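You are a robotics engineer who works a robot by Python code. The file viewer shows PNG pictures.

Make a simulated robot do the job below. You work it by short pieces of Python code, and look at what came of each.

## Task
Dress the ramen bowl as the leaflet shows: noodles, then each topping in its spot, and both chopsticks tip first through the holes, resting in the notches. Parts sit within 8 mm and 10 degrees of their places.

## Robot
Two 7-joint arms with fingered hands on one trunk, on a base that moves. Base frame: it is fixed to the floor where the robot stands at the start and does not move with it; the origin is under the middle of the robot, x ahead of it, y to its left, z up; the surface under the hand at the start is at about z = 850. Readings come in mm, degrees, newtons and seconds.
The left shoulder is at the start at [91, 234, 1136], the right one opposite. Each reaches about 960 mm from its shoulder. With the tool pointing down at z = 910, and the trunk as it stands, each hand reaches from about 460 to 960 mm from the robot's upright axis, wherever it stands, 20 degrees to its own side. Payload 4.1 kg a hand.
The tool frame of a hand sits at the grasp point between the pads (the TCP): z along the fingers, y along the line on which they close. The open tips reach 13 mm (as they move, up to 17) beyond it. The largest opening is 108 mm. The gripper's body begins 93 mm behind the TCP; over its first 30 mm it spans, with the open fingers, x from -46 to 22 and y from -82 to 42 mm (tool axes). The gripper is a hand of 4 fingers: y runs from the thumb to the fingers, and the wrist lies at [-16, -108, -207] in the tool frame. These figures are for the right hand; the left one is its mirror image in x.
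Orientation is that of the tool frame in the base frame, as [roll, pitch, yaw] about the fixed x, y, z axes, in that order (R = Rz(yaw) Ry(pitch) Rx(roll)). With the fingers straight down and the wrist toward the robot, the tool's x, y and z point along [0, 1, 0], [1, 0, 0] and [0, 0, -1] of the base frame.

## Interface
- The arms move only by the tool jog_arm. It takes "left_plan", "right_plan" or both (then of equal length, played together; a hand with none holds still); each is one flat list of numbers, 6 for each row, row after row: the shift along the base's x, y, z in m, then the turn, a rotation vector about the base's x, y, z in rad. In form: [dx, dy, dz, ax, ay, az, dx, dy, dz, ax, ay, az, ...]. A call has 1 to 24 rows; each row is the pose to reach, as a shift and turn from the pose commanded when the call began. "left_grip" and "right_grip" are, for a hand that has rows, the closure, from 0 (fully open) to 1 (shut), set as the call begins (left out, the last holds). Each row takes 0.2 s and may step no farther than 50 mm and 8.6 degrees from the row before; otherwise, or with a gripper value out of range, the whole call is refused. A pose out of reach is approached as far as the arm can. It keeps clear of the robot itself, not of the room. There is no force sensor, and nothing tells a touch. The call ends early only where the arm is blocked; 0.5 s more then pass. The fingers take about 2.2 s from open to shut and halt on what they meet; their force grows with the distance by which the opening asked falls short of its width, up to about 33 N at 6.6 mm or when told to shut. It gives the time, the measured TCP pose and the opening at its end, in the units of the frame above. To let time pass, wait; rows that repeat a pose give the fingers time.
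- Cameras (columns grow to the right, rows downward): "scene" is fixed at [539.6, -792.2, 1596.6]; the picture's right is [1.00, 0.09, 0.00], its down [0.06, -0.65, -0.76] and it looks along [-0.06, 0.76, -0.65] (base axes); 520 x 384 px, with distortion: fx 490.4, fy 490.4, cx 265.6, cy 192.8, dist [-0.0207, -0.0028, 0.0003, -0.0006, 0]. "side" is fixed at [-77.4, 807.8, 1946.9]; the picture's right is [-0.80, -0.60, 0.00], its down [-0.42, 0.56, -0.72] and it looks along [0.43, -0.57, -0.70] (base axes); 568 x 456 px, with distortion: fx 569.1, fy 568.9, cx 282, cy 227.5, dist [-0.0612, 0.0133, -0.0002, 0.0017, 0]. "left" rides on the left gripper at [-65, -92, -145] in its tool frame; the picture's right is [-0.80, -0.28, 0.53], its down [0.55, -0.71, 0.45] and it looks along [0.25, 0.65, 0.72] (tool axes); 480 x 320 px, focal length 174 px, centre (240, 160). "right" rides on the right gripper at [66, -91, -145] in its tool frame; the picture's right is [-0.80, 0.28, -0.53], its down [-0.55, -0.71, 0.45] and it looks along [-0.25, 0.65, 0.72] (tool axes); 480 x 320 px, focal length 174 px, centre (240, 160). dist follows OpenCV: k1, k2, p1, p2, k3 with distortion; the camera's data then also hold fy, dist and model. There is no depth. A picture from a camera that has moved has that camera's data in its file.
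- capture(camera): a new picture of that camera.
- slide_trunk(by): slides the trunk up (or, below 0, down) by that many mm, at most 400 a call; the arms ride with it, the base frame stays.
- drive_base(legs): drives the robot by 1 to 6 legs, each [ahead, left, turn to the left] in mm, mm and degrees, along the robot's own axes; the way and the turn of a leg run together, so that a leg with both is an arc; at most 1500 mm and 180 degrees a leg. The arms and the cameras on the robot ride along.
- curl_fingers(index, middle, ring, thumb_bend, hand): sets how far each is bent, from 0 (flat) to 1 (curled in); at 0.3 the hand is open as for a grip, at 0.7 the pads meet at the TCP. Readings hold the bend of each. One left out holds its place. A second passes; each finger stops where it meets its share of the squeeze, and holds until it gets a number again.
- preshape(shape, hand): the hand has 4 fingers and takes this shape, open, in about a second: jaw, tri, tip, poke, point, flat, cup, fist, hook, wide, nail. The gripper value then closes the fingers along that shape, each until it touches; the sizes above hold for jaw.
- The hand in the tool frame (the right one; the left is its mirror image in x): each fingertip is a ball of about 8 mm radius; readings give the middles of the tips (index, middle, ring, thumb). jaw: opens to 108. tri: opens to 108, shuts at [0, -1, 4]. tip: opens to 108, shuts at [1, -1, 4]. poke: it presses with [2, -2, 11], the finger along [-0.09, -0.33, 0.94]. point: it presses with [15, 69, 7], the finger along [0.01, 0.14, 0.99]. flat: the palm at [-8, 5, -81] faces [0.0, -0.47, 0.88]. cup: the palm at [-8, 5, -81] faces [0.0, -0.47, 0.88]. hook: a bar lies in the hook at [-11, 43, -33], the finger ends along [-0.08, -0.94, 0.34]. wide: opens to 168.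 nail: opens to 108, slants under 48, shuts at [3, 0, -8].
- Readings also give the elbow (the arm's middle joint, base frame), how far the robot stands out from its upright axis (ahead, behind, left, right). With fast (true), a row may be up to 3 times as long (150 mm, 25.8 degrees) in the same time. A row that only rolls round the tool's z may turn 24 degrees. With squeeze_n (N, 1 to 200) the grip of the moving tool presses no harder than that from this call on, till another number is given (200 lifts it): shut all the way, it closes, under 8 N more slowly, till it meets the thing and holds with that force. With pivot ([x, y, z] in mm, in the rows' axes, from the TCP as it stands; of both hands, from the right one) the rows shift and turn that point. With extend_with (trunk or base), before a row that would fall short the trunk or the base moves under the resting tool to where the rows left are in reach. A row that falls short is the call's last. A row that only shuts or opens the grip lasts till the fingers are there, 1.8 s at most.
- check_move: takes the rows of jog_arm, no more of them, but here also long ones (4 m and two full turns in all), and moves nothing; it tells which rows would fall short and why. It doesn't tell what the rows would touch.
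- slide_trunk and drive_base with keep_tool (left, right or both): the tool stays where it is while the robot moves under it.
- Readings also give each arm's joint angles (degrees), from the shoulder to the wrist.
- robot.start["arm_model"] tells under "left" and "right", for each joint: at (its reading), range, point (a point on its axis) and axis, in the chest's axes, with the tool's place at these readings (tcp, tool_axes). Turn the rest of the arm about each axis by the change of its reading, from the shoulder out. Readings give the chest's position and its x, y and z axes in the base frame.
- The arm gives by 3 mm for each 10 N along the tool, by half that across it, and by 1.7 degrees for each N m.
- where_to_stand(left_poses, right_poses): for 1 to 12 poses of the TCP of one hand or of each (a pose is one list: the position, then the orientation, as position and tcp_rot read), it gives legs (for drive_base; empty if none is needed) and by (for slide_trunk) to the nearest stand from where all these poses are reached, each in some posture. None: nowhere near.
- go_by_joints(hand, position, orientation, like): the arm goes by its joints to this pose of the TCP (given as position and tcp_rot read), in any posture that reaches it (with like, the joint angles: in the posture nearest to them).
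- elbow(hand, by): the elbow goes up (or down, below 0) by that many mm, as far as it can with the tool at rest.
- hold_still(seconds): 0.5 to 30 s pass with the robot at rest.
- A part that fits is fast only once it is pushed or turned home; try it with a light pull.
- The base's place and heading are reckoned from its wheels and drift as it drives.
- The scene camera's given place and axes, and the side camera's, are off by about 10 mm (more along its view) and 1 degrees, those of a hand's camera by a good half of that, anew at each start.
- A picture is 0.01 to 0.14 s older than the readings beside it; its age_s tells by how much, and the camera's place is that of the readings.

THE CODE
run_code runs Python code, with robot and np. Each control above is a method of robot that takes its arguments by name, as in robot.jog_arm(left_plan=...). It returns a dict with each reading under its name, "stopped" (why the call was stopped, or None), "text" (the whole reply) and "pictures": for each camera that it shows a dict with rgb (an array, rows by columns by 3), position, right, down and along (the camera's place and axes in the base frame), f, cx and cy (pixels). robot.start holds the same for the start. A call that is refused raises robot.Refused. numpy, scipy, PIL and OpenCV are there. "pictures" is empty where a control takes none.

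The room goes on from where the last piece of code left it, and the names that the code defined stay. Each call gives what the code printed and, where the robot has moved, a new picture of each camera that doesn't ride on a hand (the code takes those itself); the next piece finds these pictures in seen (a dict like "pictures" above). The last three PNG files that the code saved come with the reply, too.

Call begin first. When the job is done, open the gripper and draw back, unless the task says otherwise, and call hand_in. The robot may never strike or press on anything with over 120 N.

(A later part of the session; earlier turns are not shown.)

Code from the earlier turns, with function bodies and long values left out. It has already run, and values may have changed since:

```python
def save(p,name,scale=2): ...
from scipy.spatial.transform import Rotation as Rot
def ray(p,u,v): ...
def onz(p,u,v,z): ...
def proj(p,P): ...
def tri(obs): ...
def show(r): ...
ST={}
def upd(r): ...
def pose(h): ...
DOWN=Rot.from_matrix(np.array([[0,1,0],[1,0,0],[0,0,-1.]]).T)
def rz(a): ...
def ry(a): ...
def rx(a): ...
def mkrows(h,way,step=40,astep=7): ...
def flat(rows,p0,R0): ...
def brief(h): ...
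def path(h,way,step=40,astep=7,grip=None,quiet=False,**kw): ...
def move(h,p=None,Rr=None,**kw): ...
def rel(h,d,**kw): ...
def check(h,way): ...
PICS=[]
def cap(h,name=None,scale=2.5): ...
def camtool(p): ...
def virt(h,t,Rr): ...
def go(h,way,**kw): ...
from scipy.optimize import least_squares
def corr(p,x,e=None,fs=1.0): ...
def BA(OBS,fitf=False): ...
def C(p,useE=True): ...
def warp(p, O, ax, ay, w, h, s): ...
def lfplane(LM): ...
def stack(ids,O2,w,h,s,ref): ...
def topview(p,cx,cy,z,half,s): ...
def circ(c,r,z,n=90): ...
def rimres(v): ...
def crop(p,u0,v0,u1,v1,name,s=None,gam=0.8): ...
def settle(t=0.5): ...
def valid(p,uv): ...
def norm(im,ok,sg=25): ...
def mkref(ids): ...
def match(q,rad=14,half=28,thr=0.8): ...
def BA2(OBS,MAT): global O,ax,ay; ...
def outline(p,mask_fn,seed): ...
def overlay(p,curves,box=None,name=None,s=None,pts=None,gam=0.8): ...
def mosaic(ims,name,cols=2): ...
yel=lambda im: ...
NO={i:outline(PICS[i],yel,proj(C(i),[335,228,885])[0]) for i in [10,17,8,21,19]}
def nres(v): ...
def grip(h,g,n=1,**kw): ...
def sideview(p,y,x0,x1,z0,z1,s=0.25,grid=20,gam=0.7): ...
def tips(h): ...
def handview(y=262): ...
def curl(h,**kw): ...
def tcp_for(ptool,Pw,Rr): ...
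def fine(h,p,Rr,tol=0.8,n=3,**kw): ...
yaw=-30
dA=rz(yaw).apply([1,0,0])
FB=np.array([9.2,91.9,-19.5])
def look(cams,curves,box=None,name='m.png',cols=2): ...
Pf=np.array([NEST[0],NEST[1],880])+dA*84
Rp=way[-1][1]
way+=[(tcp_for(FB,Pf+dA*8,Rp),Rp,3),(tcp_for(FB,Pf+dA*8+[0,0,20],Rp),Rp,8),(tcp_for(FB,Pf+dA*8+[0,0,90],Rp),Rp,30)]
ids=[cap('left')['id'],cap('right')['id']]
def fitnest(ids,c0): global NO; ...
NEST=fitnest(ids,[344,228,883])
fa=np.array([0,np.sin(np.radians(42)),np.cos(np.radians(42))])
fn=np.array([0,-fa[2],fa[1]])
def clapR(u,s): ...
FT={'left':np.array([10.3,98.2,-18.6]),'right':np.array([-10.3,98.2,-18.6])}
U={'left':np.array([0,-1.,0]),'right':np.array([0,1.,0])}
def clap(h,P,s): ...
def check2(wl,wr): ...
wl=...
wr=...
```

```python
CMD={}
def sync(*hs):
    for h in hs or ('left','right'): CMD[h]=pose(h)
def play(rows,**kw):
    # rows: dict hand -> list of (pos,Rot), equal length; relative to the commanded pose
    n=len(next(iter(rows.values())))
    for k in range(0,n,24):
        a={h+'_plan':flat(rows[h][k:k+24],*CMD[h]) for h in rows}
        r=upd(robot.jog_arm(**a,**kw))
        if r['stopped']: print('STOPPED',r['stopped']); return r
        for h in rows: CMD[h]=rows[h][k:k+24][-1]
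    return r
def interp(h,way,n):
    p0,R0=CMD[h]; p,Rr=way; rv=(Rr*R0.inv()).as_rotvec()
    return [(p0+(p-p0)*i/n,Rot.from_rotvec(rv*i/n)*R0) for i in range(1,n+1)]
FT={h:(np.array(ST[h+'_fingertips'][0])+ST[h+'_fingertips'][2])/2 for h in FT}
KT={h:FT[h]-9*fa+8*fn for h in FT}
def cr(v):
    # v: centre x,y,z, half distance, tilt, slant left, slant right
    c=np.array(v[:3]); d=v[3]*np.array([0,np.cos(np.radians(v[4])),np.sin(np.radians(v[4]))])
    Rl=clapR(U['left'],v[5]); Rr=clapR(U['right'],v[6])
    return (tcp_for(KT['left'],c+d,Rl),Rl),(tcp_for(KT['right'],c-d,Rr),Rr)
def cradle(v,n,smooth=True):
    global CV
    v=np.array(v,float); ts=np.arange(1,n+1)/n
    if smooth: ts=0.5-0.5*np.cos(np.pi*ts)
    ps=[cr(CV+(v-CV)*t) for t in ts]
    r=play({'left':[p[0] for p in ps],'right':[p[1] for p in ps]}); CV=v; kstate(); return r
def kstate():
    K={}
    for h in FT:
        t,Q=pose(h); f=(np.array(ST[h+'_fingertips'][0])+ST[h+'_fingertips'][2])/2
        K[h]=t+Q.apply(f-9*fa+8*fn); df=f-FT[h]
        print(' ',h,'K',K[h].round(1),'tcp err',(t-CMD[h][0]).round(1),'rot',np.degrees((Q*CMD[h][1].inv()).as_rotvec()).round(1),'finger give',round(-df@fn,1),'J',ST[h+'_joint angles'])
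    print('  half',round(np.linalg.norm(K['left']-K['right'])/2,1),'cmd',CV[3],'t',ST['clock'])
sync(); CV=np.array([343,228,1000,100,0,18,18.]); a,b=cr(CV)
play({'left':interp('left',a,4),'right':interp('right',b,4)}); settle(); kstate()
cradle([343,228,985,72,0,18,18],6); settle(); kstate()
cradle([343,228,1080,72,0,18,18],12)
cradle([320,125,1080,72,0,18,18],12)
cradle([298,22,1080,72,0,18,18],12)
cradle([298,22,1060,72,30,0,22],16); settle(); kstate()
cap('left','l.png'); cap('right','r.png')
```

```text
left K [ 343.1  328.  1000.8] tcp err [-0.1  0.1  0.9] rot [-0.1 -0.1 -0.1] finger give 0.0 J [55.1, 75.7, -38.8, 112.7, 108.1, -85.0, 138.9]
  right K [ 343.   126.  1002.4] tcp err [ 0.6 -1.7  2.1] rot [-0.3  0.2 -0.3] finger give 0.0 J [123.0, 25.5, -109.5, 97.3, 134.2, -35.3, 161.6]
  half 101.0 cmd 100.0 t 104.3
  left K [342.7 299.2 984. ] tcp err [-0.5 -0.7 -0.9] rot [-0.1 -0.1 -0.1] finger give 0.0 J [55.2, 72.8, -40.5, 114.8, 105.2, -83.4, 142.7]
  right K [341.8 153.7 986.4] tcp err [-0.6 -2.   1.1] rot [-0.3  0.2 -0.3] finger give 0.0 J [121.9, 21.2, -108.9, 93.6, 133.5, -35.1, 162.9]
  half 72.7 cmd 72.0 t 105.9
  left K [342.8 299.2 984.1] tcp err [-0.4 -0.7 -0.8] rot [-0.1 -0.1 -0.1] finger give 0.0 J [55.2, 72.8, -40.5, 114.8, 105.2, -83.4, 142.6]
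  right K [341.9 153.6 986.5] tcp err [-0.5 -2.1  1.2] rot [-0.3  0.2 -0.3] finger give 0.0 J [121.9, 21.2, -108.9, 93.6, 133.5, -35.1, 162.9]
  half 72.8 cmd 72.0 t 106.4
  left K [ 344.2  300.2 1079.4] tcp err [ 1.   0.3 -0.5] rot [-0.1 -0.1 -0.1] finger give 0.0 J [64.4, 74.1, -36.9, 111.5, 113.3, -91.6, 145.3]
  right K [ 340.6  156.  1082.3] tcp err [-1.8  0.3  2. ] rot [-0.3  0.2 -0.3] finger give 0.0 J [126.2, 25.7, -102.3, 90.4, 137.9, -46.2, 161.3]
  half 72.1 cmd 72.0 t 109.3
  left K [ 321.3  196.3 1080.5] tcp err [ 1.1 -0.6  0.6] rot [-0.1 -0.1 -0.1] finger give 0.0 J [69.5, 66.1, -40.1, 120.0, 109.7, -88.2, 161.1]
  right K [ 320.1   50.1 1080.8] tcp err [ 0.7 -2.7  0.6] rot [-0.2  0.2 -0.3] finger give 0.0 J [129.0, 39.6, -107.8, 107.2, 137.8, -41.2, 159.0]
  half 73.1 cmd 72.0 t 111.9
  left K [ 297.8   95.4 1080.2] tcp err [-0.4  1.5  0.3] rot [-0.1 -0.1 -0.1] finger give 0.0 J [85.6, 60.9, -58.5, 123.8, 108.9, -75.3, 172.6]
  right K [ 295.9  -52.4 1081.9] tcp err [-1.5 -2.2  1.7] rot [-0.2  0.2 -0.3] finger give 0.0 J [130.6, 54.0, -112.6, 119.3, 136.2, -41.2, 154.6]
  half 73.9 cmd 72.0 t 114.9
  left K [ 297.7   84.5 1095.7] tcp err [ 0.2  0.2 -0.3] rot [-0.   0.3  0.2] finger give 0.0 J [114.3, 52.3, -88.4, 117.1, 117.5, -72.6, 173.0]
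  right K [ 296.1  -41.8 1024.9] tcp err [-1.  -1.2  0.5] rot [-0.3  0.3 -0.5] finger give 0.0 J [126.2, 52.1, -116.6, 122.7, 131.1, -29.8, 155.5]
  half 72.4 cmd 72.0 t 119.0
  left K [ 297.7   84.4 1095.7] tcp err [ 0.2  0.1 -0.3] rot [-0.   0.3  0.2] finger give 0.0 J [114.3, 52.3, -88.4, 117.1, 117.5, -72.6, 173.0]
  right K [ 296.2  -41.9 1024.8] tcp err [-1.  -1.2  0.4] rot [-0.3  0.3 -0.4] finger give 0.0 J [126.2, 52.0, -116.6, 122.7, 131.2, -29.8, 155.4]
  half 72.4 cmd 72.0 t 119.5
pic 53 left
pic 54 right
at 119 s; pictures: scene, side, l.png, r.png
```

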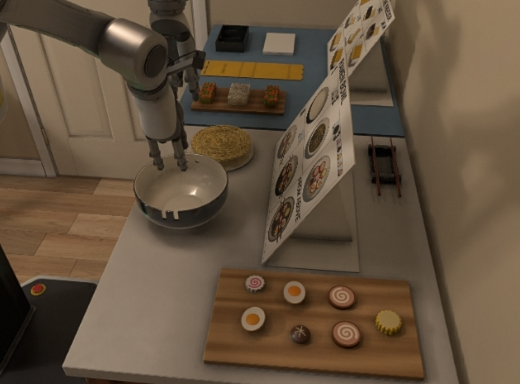

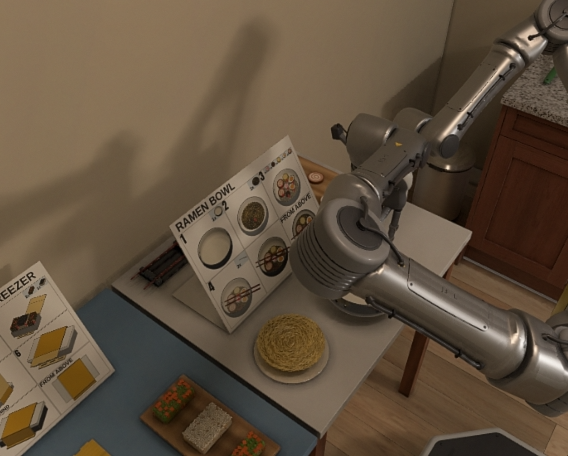

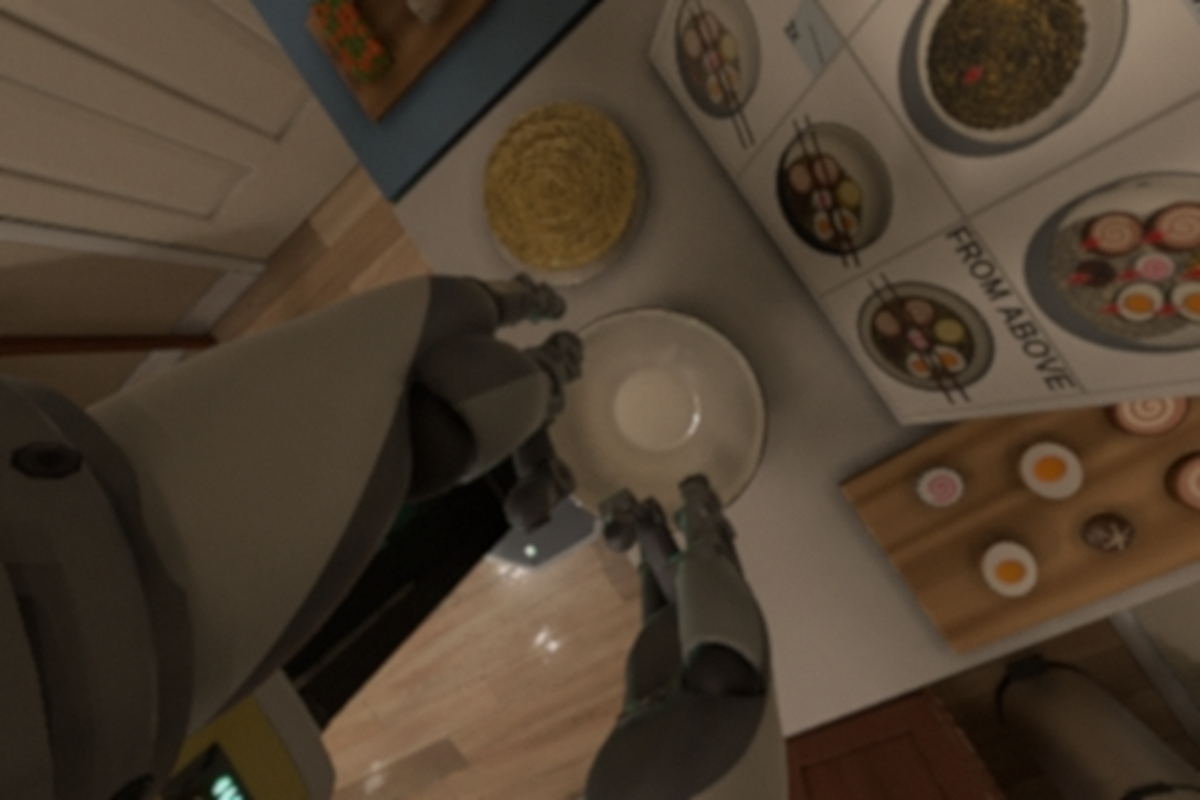

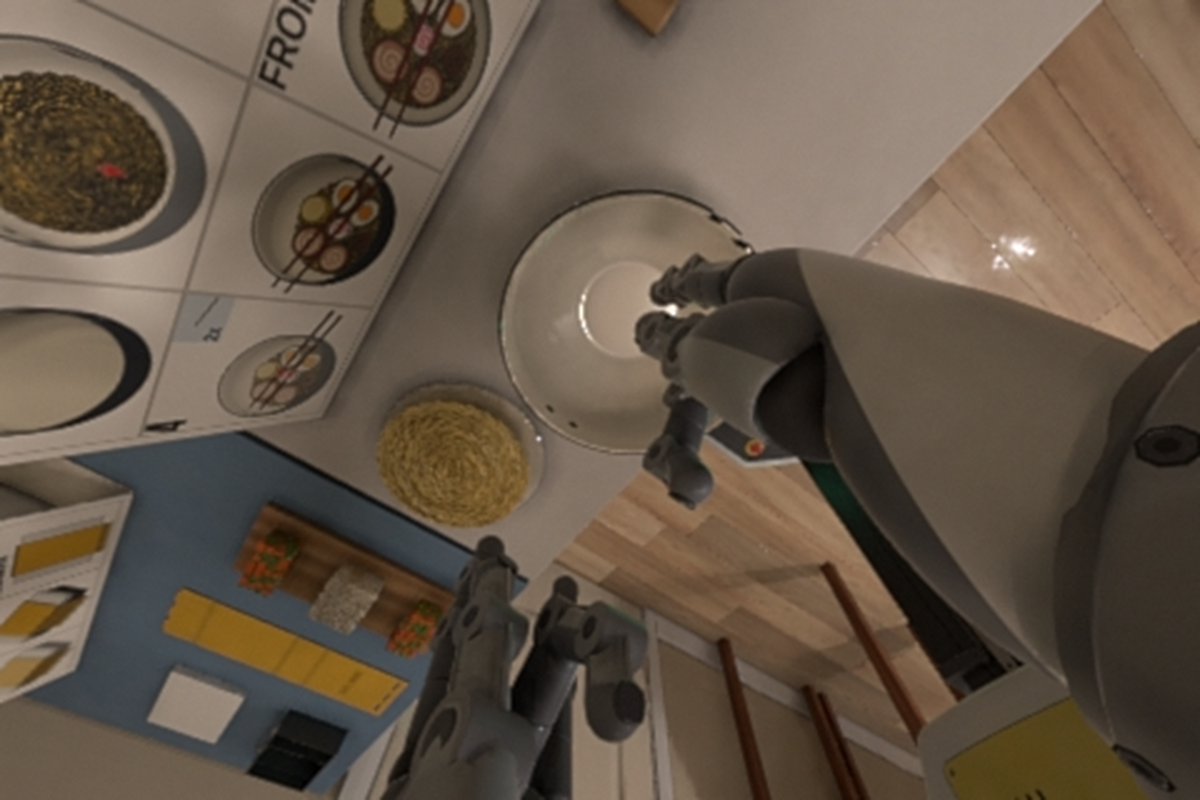

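```python
cradle([298,22,1070,80,0,18,18],10)
cradle([343,228,1040,82,0,18,18],16)
cradle([343,228,920,82,0,18,18],10)
cradle([343.5,228.5,882,82,0,18,18],8); settle(); kstate()
look(['right','left','scene','side'],[circ(NEST,NEST[2],885,40),tips('left')[[0,2]],tips('right')[[0,2]],circ(NEST,105,870,9)])
```

```text
left K [ 298.7  102.7 1069.6] tcp err [ 0.8  0.9 -0.3] rot [-0.1 -0.   0.1] finger give 0.0 J [104.6, 65.8, -84.8, 124.4, 116.3, -58.4, 165.6]
  right K [ 296.2  -58.4 1070.7] tcp err [-1.3 -0.7  1. ] rot [ 0.2 -0.1 -0.5] finger give 0.0 J [129.8, 54.7, -113.7, 121.0, 134.2, -39.1, 155.2]
  half 80.6 cmd 80.0 t 121.9
  left K [ 343.4  309.8 1042.2] tcp err [ 0.5 -0.   2.3] rot [-0.1 -0.1  0.2] finger give 0.0 J [95.5, 83.1, -86.4, 112.5, 123.4, -67.7, 133.2]
  right K [ 341.2  145.8 1041.8] tcp err [-1.2 -0.2  1.7] rot [-0.1  0.1 -0.4] finger give 0.0 J [124.5, 25.5, -105.6, 94.2, 135.5, -40.3, 162.2]
  half 82.0 cmd 82.0 t 126.2
  left K [343.5 309.2 918.7] tcp err [ 0.6 -0.6 -1.2] rot [-0.1 -0.1  0.2] finger give 0.0 J [85.4, 79.4, -92.3, 114.4, 113.9, -54.7, 132.2]
  right K [341.9 143.9 920.3] tcp err [-0.3 -2.3  0.4] rot [ 0.1  0.1 -0.6] finger give 0.0 J [118.4, 18.3, -114.6, 95.6, 129.5, -26.6, 164.6]
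  half 82.7 cmd 82.0 t 128.6
  left K [343.9 308.8 882.4] tcp err [ 0.5 -1.5  0.5] rot [-0.1 -0.   0.1] finger give 0.0 J [81.8, 77.4, -93.4, 113.5, 110.8, -51.2, 132.0]
  right K [342.8 144.7 883.8] tcp err [-0.  -2.   1.9] rot [ 0.1  0.1 -0.5] finger give 0.0 J [116.0, 15.6, -117.2, 94.5, 127.5, -23.0, 165.4]
  half 82.1 cmd 82.0 t 130.5
  left K [343.9 308.9 882.5] tcp err [ 0.5 -1.4  0.6] rot [-0.1 -0.   0.1] finger give 0.0 J [81.8, 77.5, -93.4, 113.5, 110.8, -51.2, 132.0]
  right K [340.6 145.2 883.5] tcp err [-2.1 -1.4  1.5] rot [ 0.   0.1 -0.6] finger give 0.0 J [116.1, 15.5, -117.4, 94.7, 127.5, -22.9, 165.6]
  half 81.9 cmd 82.0 t 131.0
pic 55 right
pic 56 left
pic 57 scene
pic 58 side
at 131 s; pictures: scene, side, m.png
```

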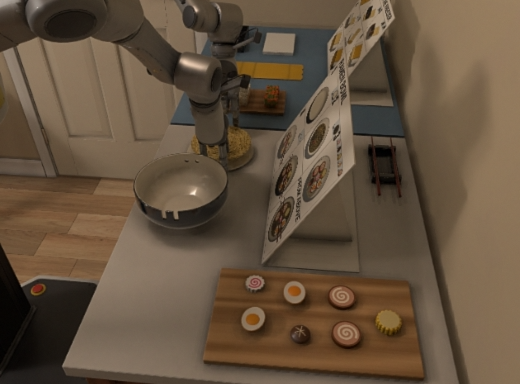

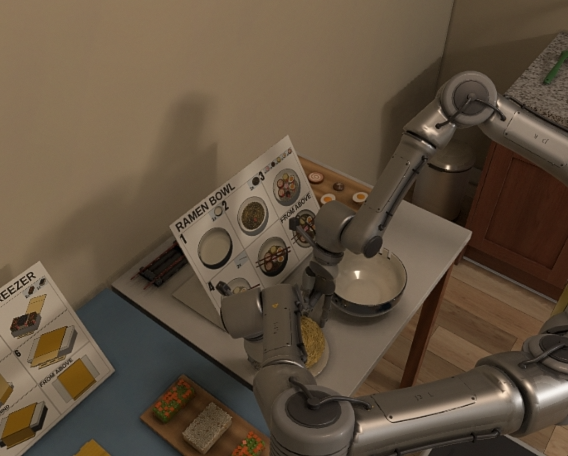

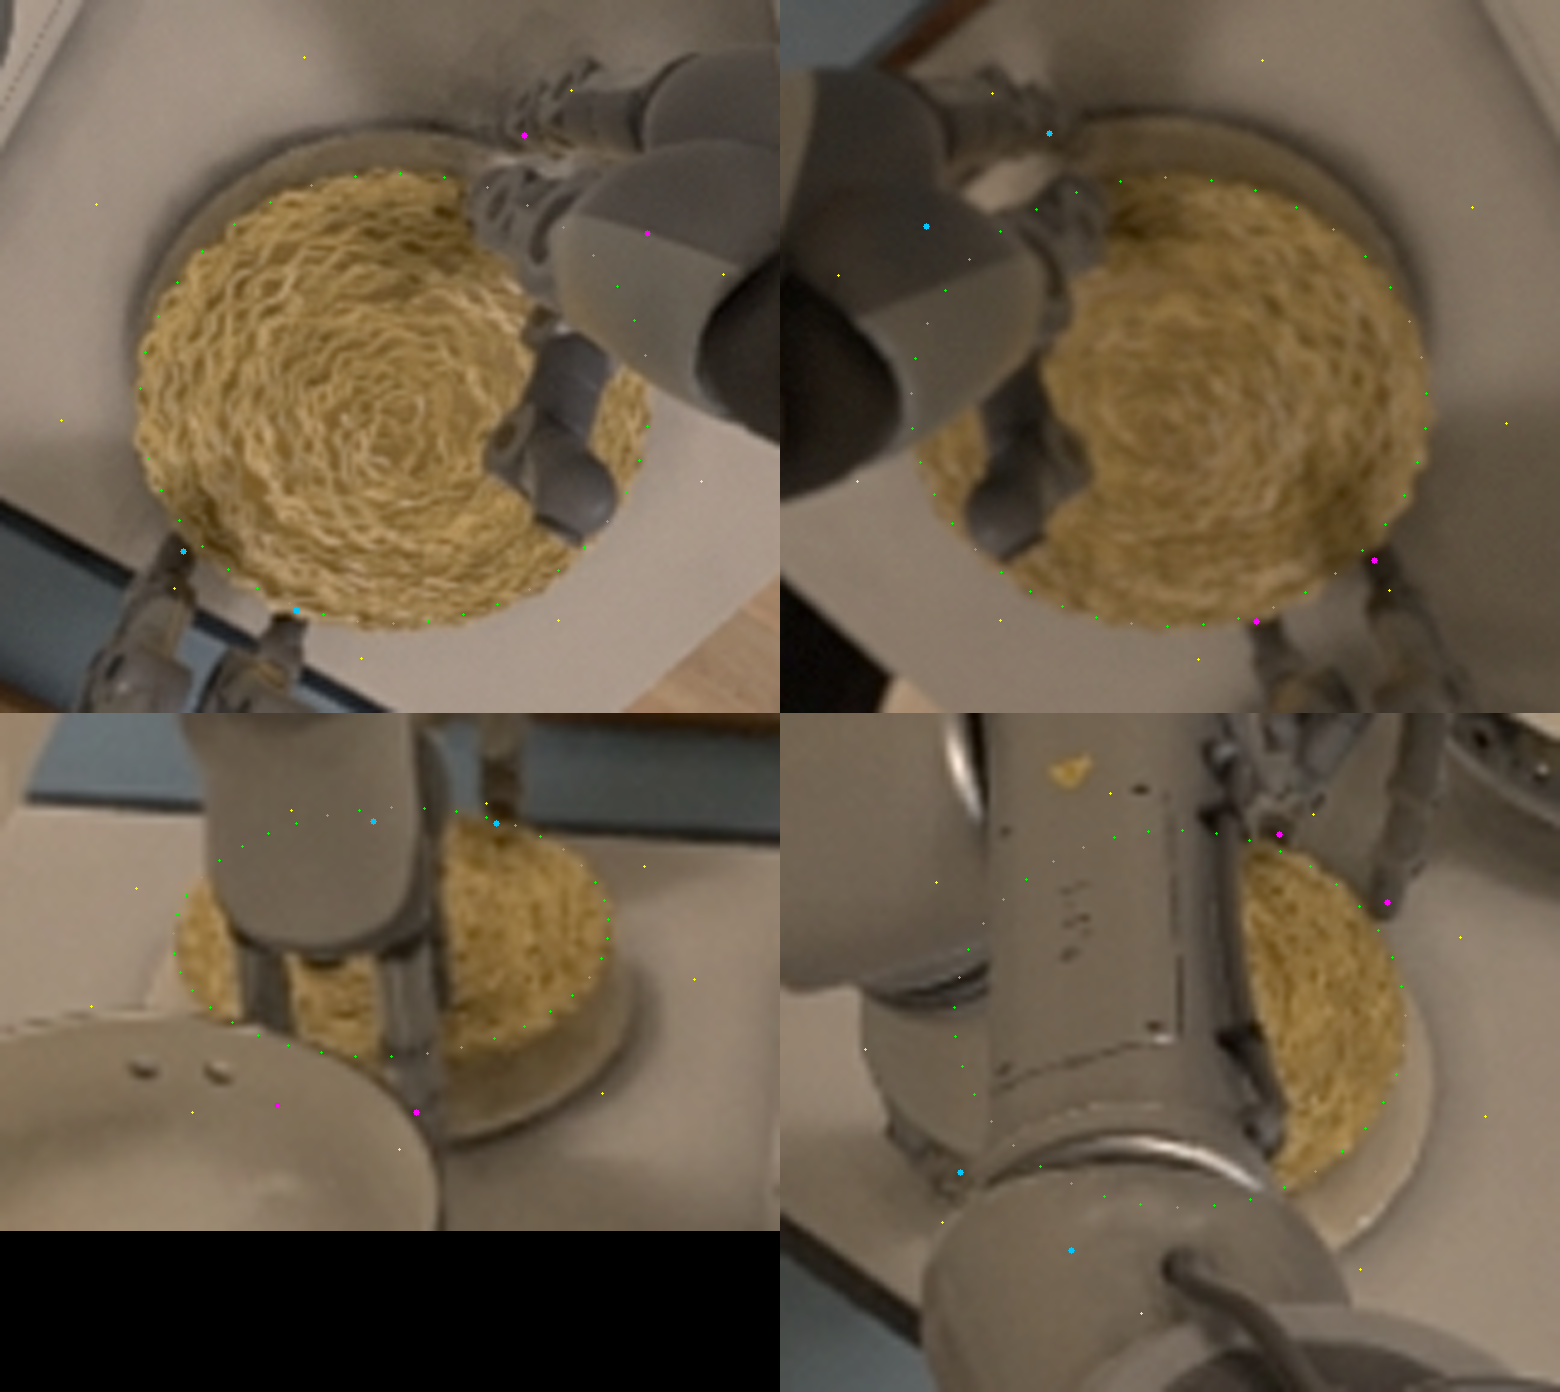

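```python
for hf in (75,72,69,66):
    cradle([344,229,881.5,hf,0,18,18],4); settle(); print(ST['left_fingertips'],ST['right_fingertips'])
kstate()
look(['right','left'],[circ(NEST,NEST[2],885,40),tips('left')[[0,2]],tips('right')[[0,2]],circ(NEST,105,870,9)])
```

```text
left K [344.6 304.4 881.7] tcp err [0.7 0.6 0.3] rot [-0.1 -0.   0.1] finger give 0.0 J [81.9, 76.9, -93.4, 113.7, 110.3, -51.0, 132.9]
  right K [342.4 151.8 883.5] tcp err [-0.8 -2.3  2. ] rot [ 0.   0.1 -0.6] finger give 0.0 J [115.8, 14.7, -116.8, 93.3, 127.5, -23.7, 165.7]
  half 76.3 cmd 75.0 t 132.1
[[-11.6, 97.5, -20.1], [10.7, -14.8, -42.3], [33.8, 99.4, -19.3], [-14.4, 53.3, -29.6]] [[12.0, 97.8, -19.8], [-10.2, -14.9, -41.8], [-34.3, 98.7, -19.5], [13.9, 53.3, -30.5]]
  left K [344.8 300.9 882.6] tcp err [0.9 0.1 1.2] rot [-0.1 -0.   0.1] finger give 0.0 J [81.9, 76.6, -93.4, 113.9, 110.0, -50.8, 133.5]
  right K [342.1 155.  882.4] tcp err [-1.3 -2.1  0.9] rot [ 0.   0.1 -0.4] finger give 0.0 J [115.7, 14.4, -116.6, 93.0, 127.5, -23.7, 165.8]
  half 73.0 cmd 72.0 t 133.8
[[-11.6, 97.5, -20.1], [10.7, -14.8, -42.3], [33.8, 99.4, -19.3], [-14.4, 53.3, -29.6]] [[12.0, 97.8, -19.8], [-10.2, -14.9, -41.8], [-34.3, 98.7, -19.5], [13.9, 53.3, -30.5]]
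  left K [343.4 298.3 881.9] tcp err [-0.5  0.5  0.5] rot [-0.1 -0.   0.1] finger give 0.0 J [82.0, 76.4, -93.5, 114.1, 109.7, -50.7, 134.0]
  right K [341.2 158.7 882.6] tcp err [-2.1 -1.4  1.1] rot [ 0.   0.1 -0.5] finger give 0.0 J [115.6, 14.0, -116.4, 92.5, 127.6, -24.0, 165.9]
  half 69.8 cmd 69.0 t 135.2
[[-11.6, 97.5, -20.1], [10.7, -14.8, -42.3], [33.8, 99.4, -19.3], [-14.4, 53.3, -29.6]] [[12.0, 97.8, -19.8], [-10.2, -14.9, -41.8], [-34.3, 98.7, -19.5], [13.9, 53.3, -30.5]]
  left K [344.4 295.3 881.6] tcp err [0.9 0.4 0.7] rot [-0.1 -0.1  0.4] finger give 0.2 J [82.2, 76.2, -93.5, 114.4, 109.4, -50.7, 134.7]
  right K [341.8 159.9 882.3] tcp err [-1.9 -2.5  0.6] rot [-0.1  0.1 -0.5] finger give 0.5 J [116.4, 13.4, -116.8, 92.0, 129.6, -24.0, 164.6]
  half 67.7 cmd 66.0 t 137.0
[[-13.0, 94.4, -16.8], [10.7, -14.8, -42.3], [32.9, 96.8, -17.3], [-14.4, 53.3, -29.6]] [[12.5, 98.6, -22.0], [-10.2, -14.9, -41.8], [-33.4, 101.3, -21.3], [13.9, 53.3, -30.5]]
  left K [344.7 292.3 882.2] tcp err [-0.2  0.9 -0.6] rot [ 0.2 -0.1  0.4] finger give -3.9 J [82.3, 76.2, -93.5, 114.4, 109.3, -50.9, 134.8]
  right K [343.2 157.1 881.8] tcp err [-0.9 -3.1  0.5] rot [-0.3  0.  -0.5] finger give 2.6 J [116.4, 13.4, -116.8, 92.0, 129.6, -24.1, 164.6]
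  half 67.6 cmd 66.0 t 137.5
pic 59 right
pic 60 left
at 138 s; pictures: scene, side, m.png
```

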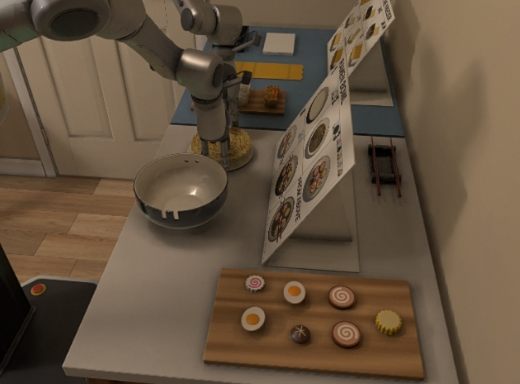

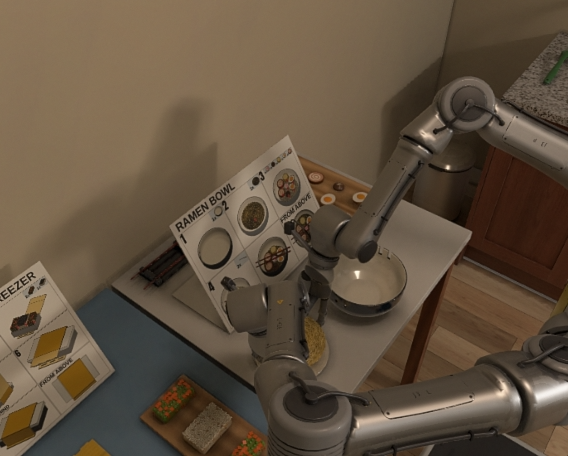

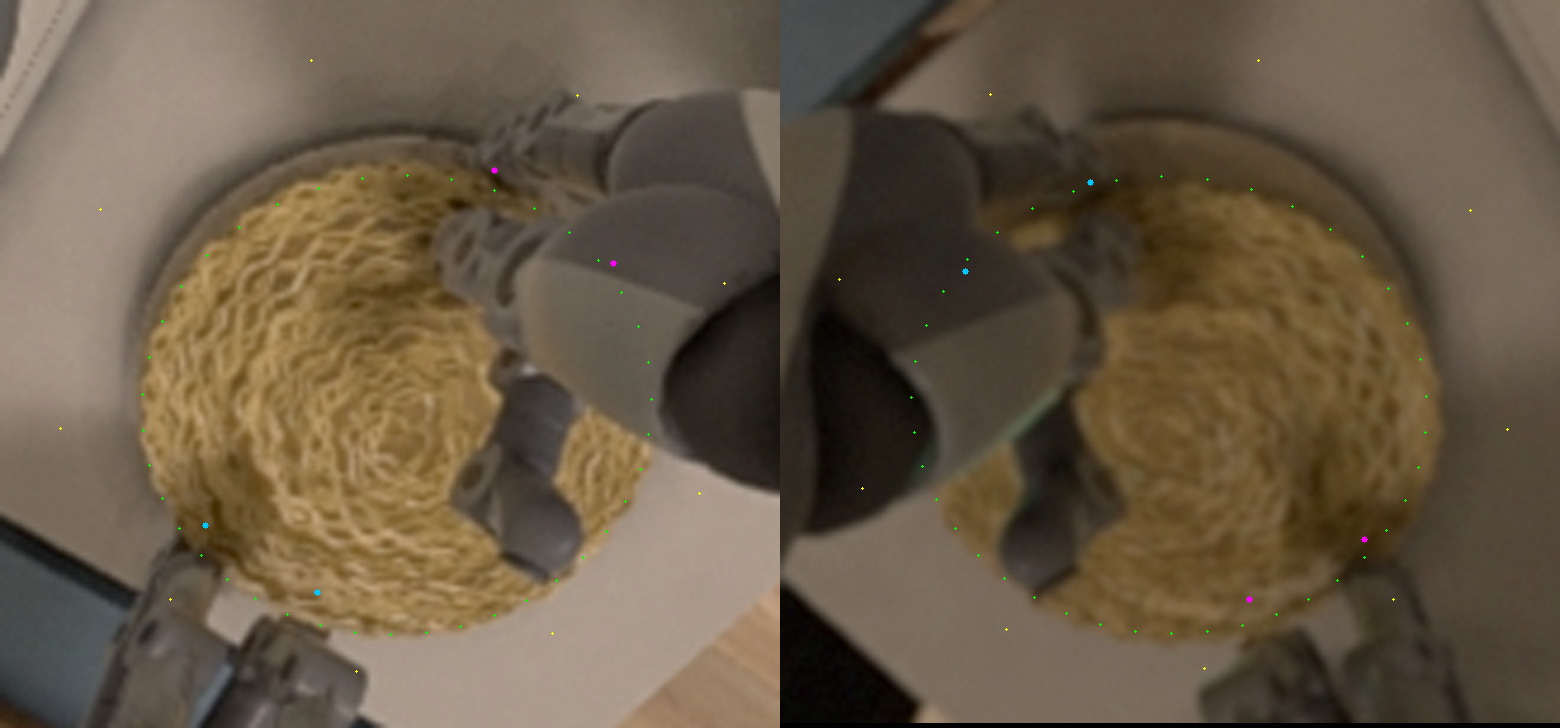

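```python
for k in range(3):
    settle(1); print(ST['left_fingertips'],ST['left_bend'],ST['right_fingertips'],ST['right_bend']); kstate()
```

```text
[[-13.1, 93.0, -16.0], [10.7, -14.8, -42.3], [34.3, 102.7, -21.5], [-14.4, 53.3, -29.6]] [0.09, 0.9, 0.01, 0.74] [[13.2, 102.0, -23.7], [-10.2, -14.9, -41.8], [-33.5, 101.0, -21.3], [13.9, 53.3, -30.5]] [0.02, 0.9, 0.03, 0.31]
  left K [344.9 294.6 881.6] tcp err [ 0.6  0.6 -0.2] rot [ 0.2 -0.1  0.3] finger give -1.1 J [82.3, 76.2, -93.5, 114.4, 109.3, -50.8, 134.9]
  right K [343.2 156.8 880.3] tcp err [-1.1 -2.  -0. ] rot [-0.2  0.1 -0.5] finger give 4.3 J [116.4, 13.4, -116.8, 91.9, 129.6, -24.0, 164.6]
  half 68.9 cmd 66.0 t 138.7
[[-10.1, 96.0, -17.4], [10.7, -14.8, -42.3], [33.6, 103.4, -24.3], [-14.4, 53.3, -29.6]] [0.07, 0.9, 0.0, 0.74] [[13.6, 100.1, -20.7], [-10.2, -14.9, -41.8], [-33.8, 101.2, -20.6], [13.9, 53.3, -30.5]] [0.03, 0.9, 0.04, 0.31]
  left K [343.5 297.2 881. ] tcp err [ 0.4  0.5 -0.1] rot [0.1 0.  0.2] finger give 1.7 J [82.2, 76.2, -93.5, 114.4, 109.4, -50.7, 134.7]
  right K [343.4 158.6 880.4] tcp err [-0.9 -2.2  0.3] rot [-0.2  0.1 -0.5] finger give 2.5 J [116.3, 13.4, -116.8, 92.0, 129.6, -23.9, 164.6]
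  half 69.3 cmd 66.0 t 139.9
[[-9.1, 104.5, -26.4], [10.7, -14.8, -42.3], [33.9, 105.8, -26.1], [-14.4, 53.3, -29.6]] [0.0, 0.9, 0.0, 0.74] [[14.2, 102.7, -24.0], [-10.2, -14.9, -41.8], [-34.6, 99.6, -19.8], [13.9, 53.3, -30.5]] [0.0, 0.9, 0.05, 0.31]
  left K [343.  302.4 878.5] tcp err [ 0.5 -1.4 -0.4] rot [-0.1 -0.   0.2] finger give 9.4 J [82.2, 76.2, -93.4, 114.4, 109.4, -50.7, 134.8]
  right K [343.1 157.9 880.5] tcp err [-1.2 -1.8  0.4] rot [ 0.   0.1 -0.4] finger give 3.7 J [116.3, 13.4, -116.7, 91.9, 129.6, -24.0, 164.6]
  half 72.3 cmd 66.0 t 141.0
at 141 s; pictures: scene, side
```

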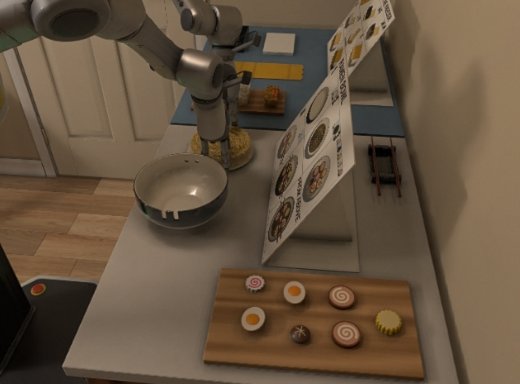

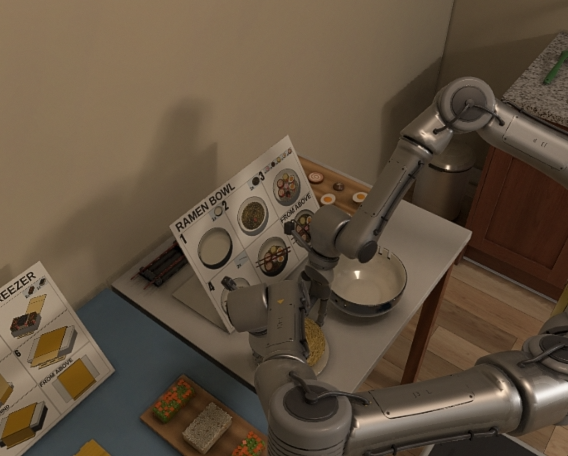

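```python
cradle([344,229,881.5,82,0,18,18],8); settle(1); kstate()
cradle([344,229,930,84,0,18,18],6); settle(0.5)
ids=[cap('left')['id'],cap('right')['id']]
for h in('left','right'):
    upd(robot.preshape(shape='flat',hand=h))
settle(1.5); print(ST['left_fingertips'],ST['left_bend'],ST['right_fingertips'],ST['right_bend'])
ids=[cap('left')['id'],cap('right')['id']]
mosaic([overlay(C(i),[circ(NEST,NEST[2],885,40),circ(NEST,105,870,9)]) for i in ids],'m.png')
```

```text
left K [344.3 315.8 879.5] tcp err [ 0.2  1.1 -0.8] rot [ 0.  -0.1  0.3] finger give 4.0 J [81.4, 77.6, -92.9, 113.4, 110.7, -51.5, 132.0]
  right K [342.4 144.5 881.5] tcp err [-0.5 -2.7 -0. ] rot [ 0.   0.1 -0.4] finger give -0.1 J [116.4, 15.2, -117.7, 94.2, 129.2, -22.8, 164.3]
  half 85.7 cmd 82.0 t 143.0
  left K [344.5 315.6 879.3] tcp err [ 0.3  1.  -0.8] rot [-0.1 -0.1  0.2] finger give 4.0 J [81.4, 77.5, -92.9, 113.4, 110.7, -51.5, 131.9]
  right K [342.3 144.6 881.6] tcp err [-0.6 -2.6  0.1] rot [ 0.   0.1 -0.4] finger give -0.1 J [116.4, 15.2, -117.7, 94.2, 129.2, -22.8, 164.2]
  half 85.5 cmd 82.0 t 144.0
  left K [344.7 316.1 926.9] tcp err [ 0.6 -0.5 -1.8] rot [-0.1 -0.   0.2] finger give 4.0 J [85.7, 79.8, -91.4, 114.0, 114.6, -55.9, 131.9]
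  right K [341.6 142.6 932.1] tcp err [-1.3 -2.6  2.1] rot [ 0.   0.1 -0.4] finger give -0.1 J [119.1, 19.0, -114.1, 95.5, 130.6, -27.6, 163.9]
  half 86.8 cmd 84.0 t 145.4
pic 61 left
pic 62 right
[[-13.5, 100.5, -21.5], [11.7, 114.5, -21.9], [34.9, 101.5, -21.9], [-14.4, 53.3, -29.6]] [0.01, 0.0, 0.01, 0.7] [[11.8, 101.6, -22.5], [-10.8, 115.1, -21.3], [-34.9, 106.1, -25.6], [13.9, 53.3, -30.5]] [0.01, 0.0, 0.0, 0.3]
pic 63 left
pic 64 right
at 149 s; pictures: scene, side, m.png
```

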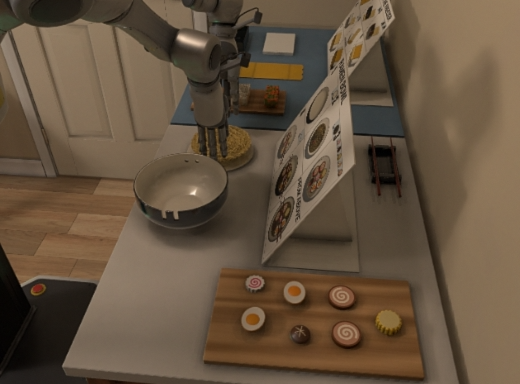

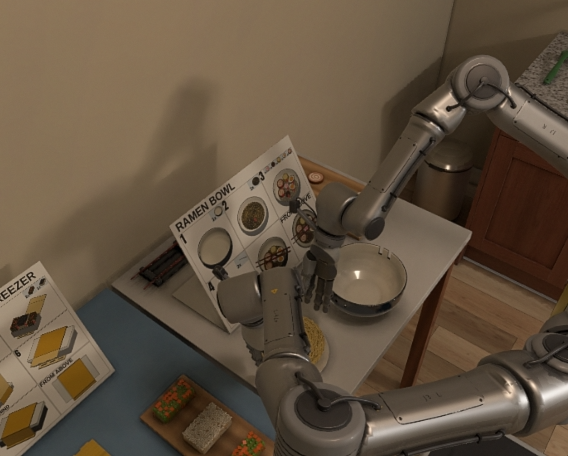

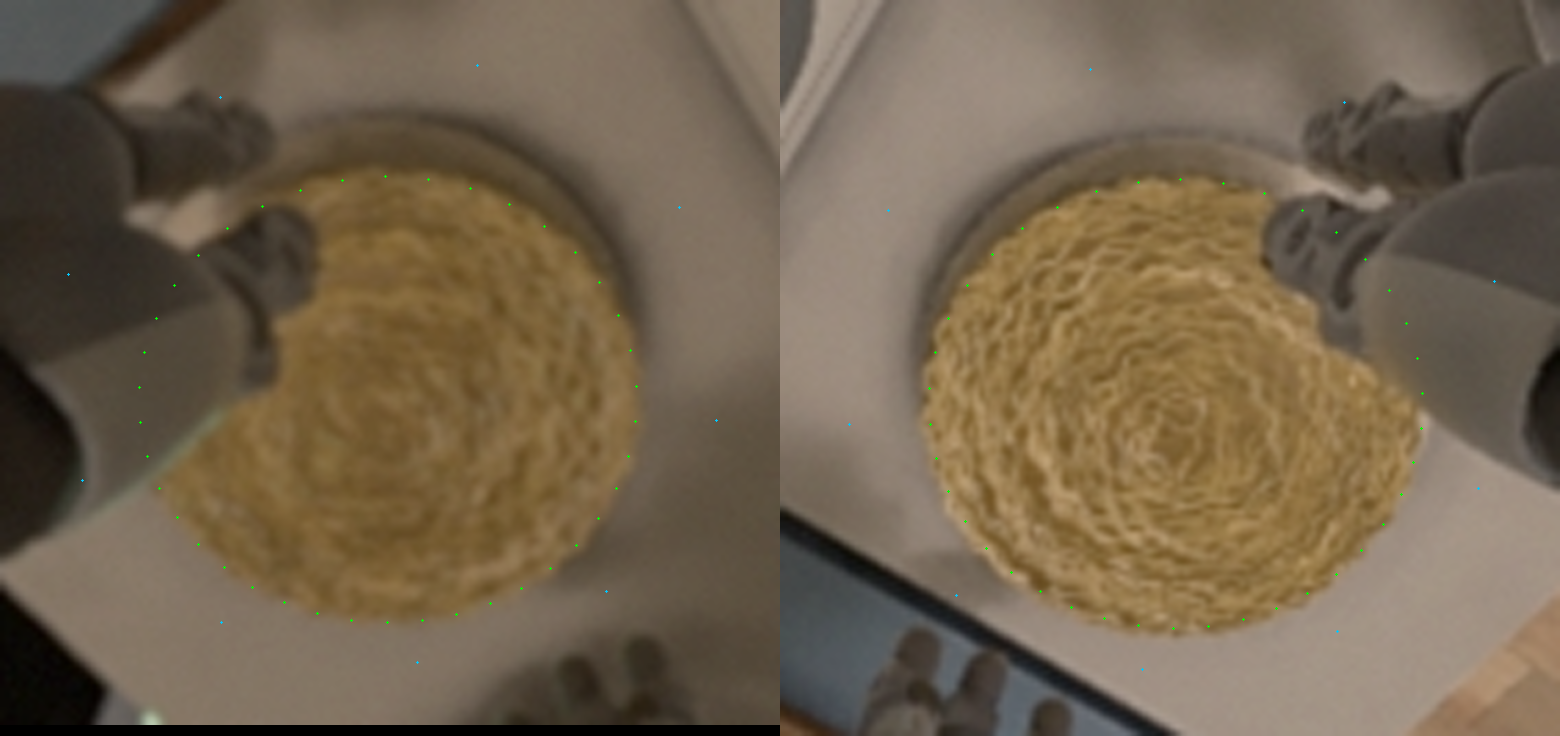

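```python
settle(1.5); print(ST['left_fingertips'],ST['right_fingertips'])
FT={h:(np.array(ST[h+'_fingertips'][0])+ST[h+'_fingertips'][2])/2 for h in FT}; KA=5
KT={h:FT[h]-KA*fa+8*fn for h in FT}
def kstate(J=False):
    K={}
    for h in FT:
        t,Q=pose(h); F=np.array(ST[h+'_fingertips']); f=(F[0]+F[2])/2
        K[h]=t+Q.apply(f-KA*fa+8*fn)
        print(' ',h,'K',K[h].round(1),'err',(t-CMD[h][0]).round(1),np.degrees((Q*CMD[h][1].inv()).as_rotvec()).round(1),'give',(-(F[:3]-FT[h])@fn).round(1),ST[h+'_joint angles'] if J else '')
    print('  half',round(np.linalg.norm(K['left']-K['right'])/2,1),'cmd',CV[3],'t',ST['clock'])
CV=np.array([344,229,930,84,0,22,22.]); a,b=cr(CV)
play({'left':interp('left',a,4),'right':interp('right',b,4)})
cradle([344,229,884,82,0,22,22],8)
for hf in (72,69,66):
    cradle([344,229,884,hf,0,22,22],4); settle(1); kstate()
settle(1); kstate()
print(tips('left'),tips('right'))
```

```text
[[-12.0, 100.6, -22.4], [11.7, 114.5, -21.9], [34.9, 101.5, -21.9], [-14.4, 53.3, -29.6]] [[11.8, 101.6, -22.5], [-10.8, 115.1, -21.3], [-34.9, 106.1, -25.6], [13.9, 53.3, -30.5]]
  left K [343.8 310.5 883.4] err [-0.1 -0.6 -0.8] [ 0.1  0.2 -0.1] give [-0.2  9.8  0.2] 
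  right K [342.2 144.7 884.3] err [-0.9 -2.  -0.1] [-0.3  0.3 -0.4] give [-2.7  6.5  2.7] 
  half 82.9 cmd 82.0 t 153.8
  left K [344.3 302.4 886.2] err [0.4 0.1 1.3] [ 0.5  0.2 -0. ] give [0.9 9.8 0.2] 
  right K [343.2 155.  885.6] err [ 0.1 -1.6  1.1] [-0.4  0.3 -0.4] give [-2.7  6.5  2.7] 
  half 73.7 cmd 72.0 t 155.1
  left K [343.4 304.4 883.6] err [0.6 0.2 1.3] [0.5 0.2 0.1] give [0.2 8.5 6.2] 
  right K [343.5 153.3 885.4] err [-0.2 -1.3  1.1] [-0.4  0.3 -0.5] give [1.1 6.5 2.7] 
  half 75.5 cmd 72.0 t 156.1
  left K [342.3 303.  886.1] err [-0.8  0.5  2.3] [ 0.6  0.2 -0. ] give [1.7 9.9 6. ] 
  right K [342.5 155.6 884.3] err [-1.2 -2.   0. ] [-0.4  0.3 -0.5] give [1.1 6.4 2.7] 
  half 73.7 cmd 69.0 t 157.4
  left K [344.6 300.9 884.3] err [ 1.2  0.7 -0.2] [ 0.8  0.2 -0. ] give [-3.5 10.2  6. ] 
  right K [342.4 155.7 884.2] err [-1.2 -1.9 -0.1] [-0.4  0.3 -0.5] give [1.1 6.5 2.7] 
  half 72.6 cmd 69.0 t 158.4
  left K [342.3 300.5 884.1] err [-1.1  1.7 -0.3] [0.9 0.1 0.2] give [-0.5 10.1  6. ] 
  right K [343.7 157.6 885.3] err [ 0.1 -1.9  1. ] [-0.2 -0.1 -0.4] give [1.9 6.6 4.2] 
  half 71.5 cmd 66.0 t 159.7
  left K [341.8 303.1 883. ] err [-1.1  1.5 -0.2] [0.8 0.2 0.1] give [ 5.8 10.   6. ] 
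  right K [341.8 158.4 885.2] err [-1.8 -1.5  0.6] [-0.2 -0.1 -0.5] give [1.9 6.4 3.2] 
  half 72.4 cmd 66.0 t 160.7
  left K [342.4 303.  883.5] err [-1.1  1.2 -0.2] [0.8 0.2 0.1] give [5.8 8.6 6. ] 
  right K [342.5 157.3 884.9] err [-1.8 -3.5  0.3] [-0.3 -0.1 -0.5] give [1.9 6.4 1.5] 
  half 72.9 cmd 66.0 t 161.7
[[366.694 308.871 876.557]
 [341.954 307.089 864.338]
 [317.99  308.478 875.34 ]
 [368.492 287.977 923.021]] [[366.429 150.837 878.297]
 [342.055 151.377 865.376]
 [318.445 152.517 876.251]
 [367.315 170.022 925.255]]
at 162 s; pictures: scene, side
```

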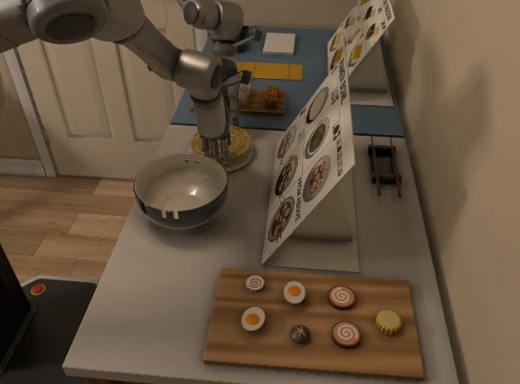

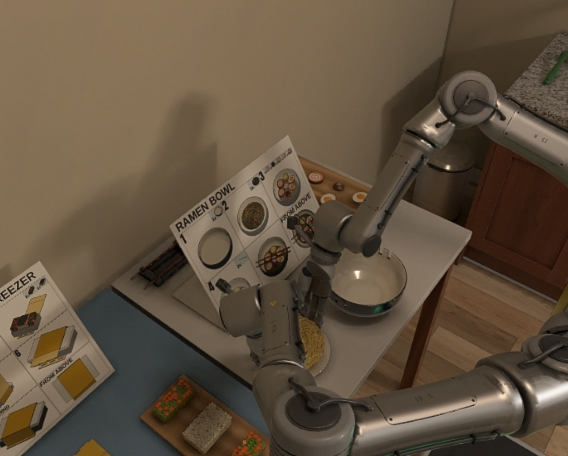

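```python
look(['right','left','scene','side'],[circ(NEST,NEST[2],885,40),tips('left')[:3],tips('right')[:3],circ(NEST,105,870,9)])
print(ST['left_fingertips'],ST['right_fingertips'])
```

```text
pic 65 right
pic 66 left
pic 67 scene
pic 68 side
[[-12.8, 104.2, -27.3], [11.9, 114.4, -20.2], [35.9, 105.3, -26.4], [-14.4, 53.3, -29.6]] [[13.1, 103.9, -26.9], [-11.3, 115.3, -20.9], [-34.9, 105.1, -24.9], [13.9, 53.3, -30.5]]
at 162 s; pictures: m.png
```

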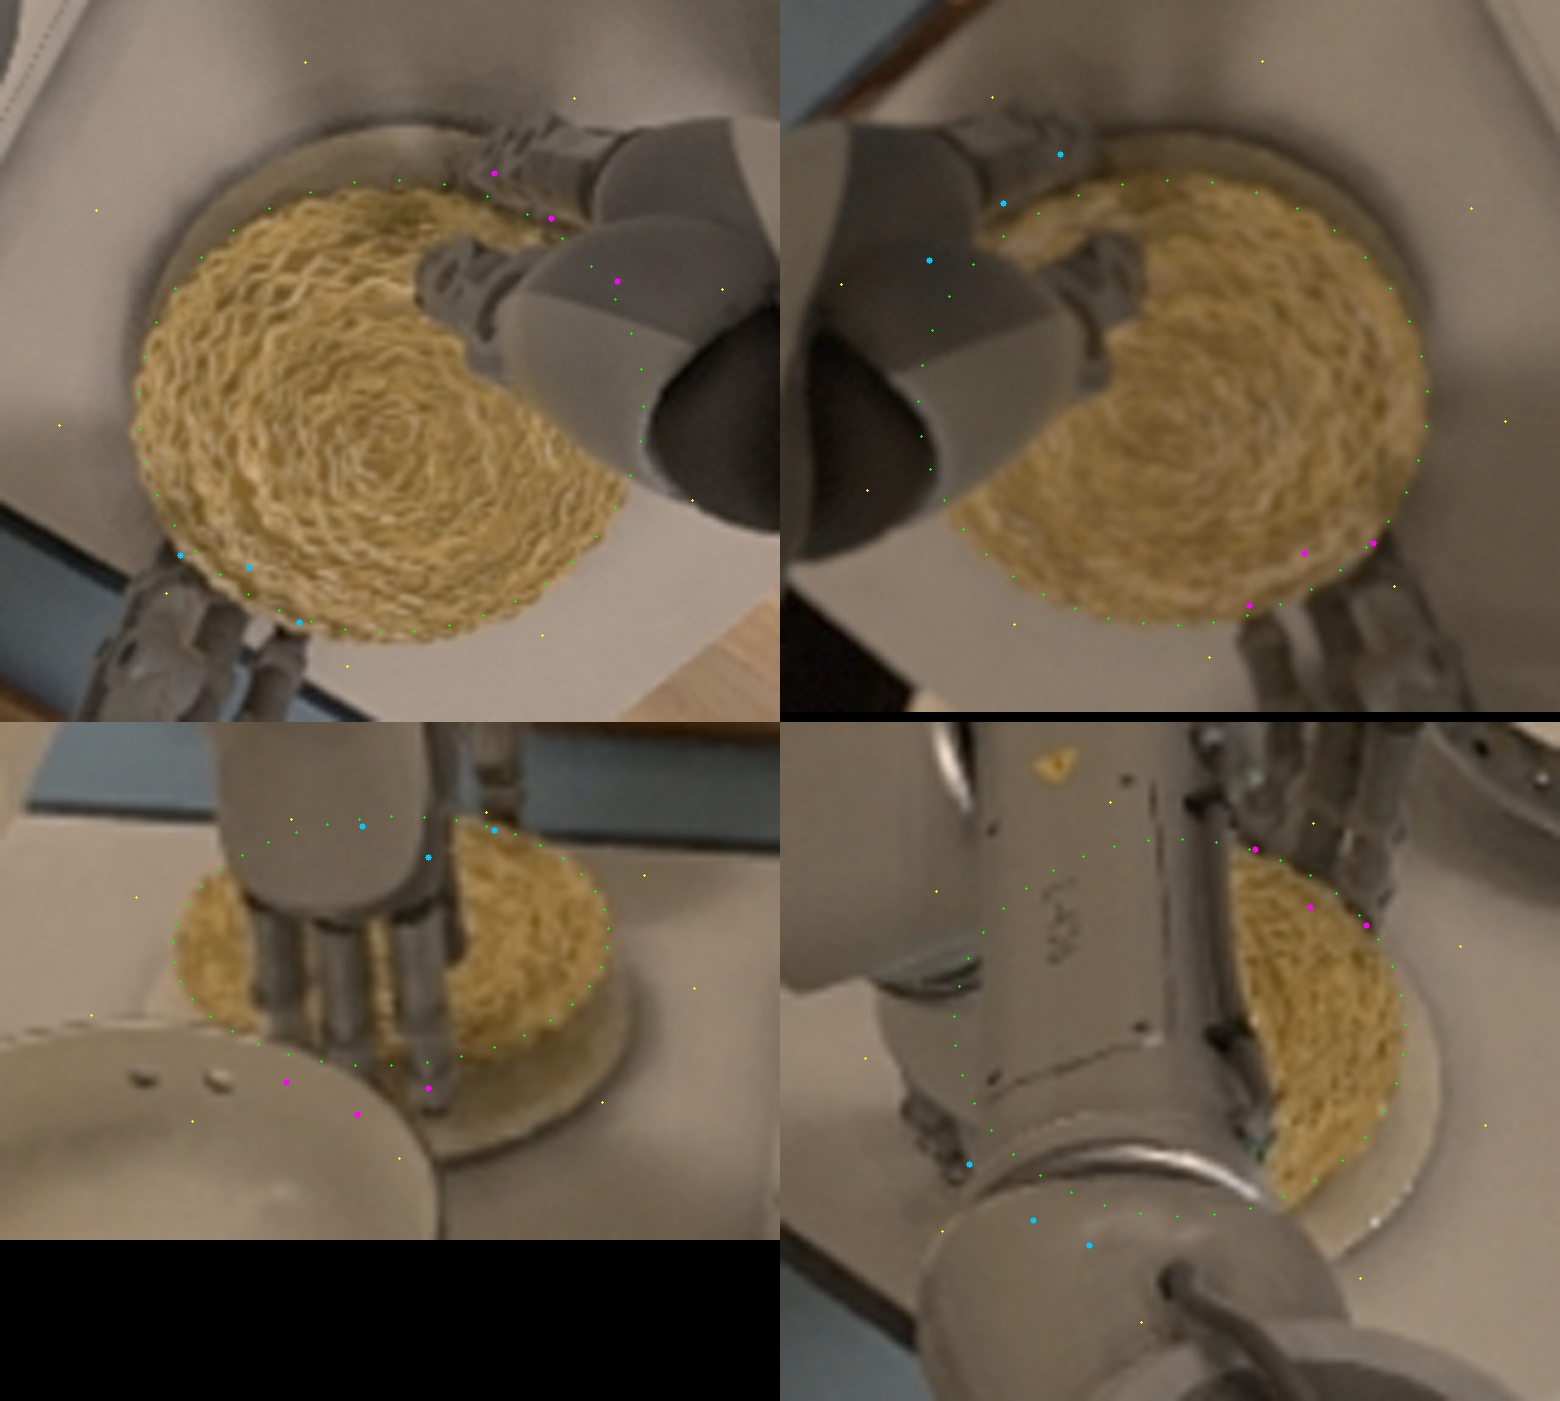

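```python
cradle([344,229,887,65,0,22,22],4); settle(1); kstate()
cradle([344,229,899,64,0,22,22],8); settle(1); kstate()
look(['right','left','scene','side'],[circ(NEST,NEST[2],899,40),tips('left')[:3],tips('right')[:3],circ(NEST,105,870,9)])
```

```text
left K [343.7 300.6 886.5] err [0.1 0.2 0.7] [0.1 0.1 0.2] give [5.8 7.3 7. ] 
  right K [343.1 157.9 888.3] err [-0.9 -1.2  1.3] [-0.1 -0.1 -0.5] give [3.4 6.6 5.7] 
  half 71.3 cmd 65.0 t 163.0
  left K [344.1 300.5 887. ] err [0.4 1.1 0.8] [ 0.5  0.2 -0.1] give [5.8 7.9 4.2] 
  right K [343.8 159.2 888.1] err [-0.7 -1.6  1.2] [-0.4 -0.1 -0.3] give [2.2 5.9 3.3] 
  half 70.6 cmd 65.0 t 164.2
  left K [345.4 299.6 898. ] err [ 1.4  1.6 -0.4] [0.4 0.1 0.2] give [4.  7.9 5.3] 
  right K [342.6 157.5 899.5] err [-0.9 -2.9  0. ] [-0.4  0.  -0.5] give [3.3 7.4 4.5] 
  half 71.1 cmd 64.0 t 166.5
  left K [345.7 301.5 897.7] err [ 1.4  2.  -0.4] [0.4 0.1 0.1] give [ 5.6 10.9  6.6] 
  right K [343.3 158.3 900.2] err [-1.2 -3.3  0.2] [-0.6  0.  -0.3] give [2.3 5.8 2.5] 
  half 71.6 cmd 64.0 t 167.7
pic 69 right
pic 70 left
pic 71 scene
pic 72 side
at 168 s; pictures: scene, side, m.png
```

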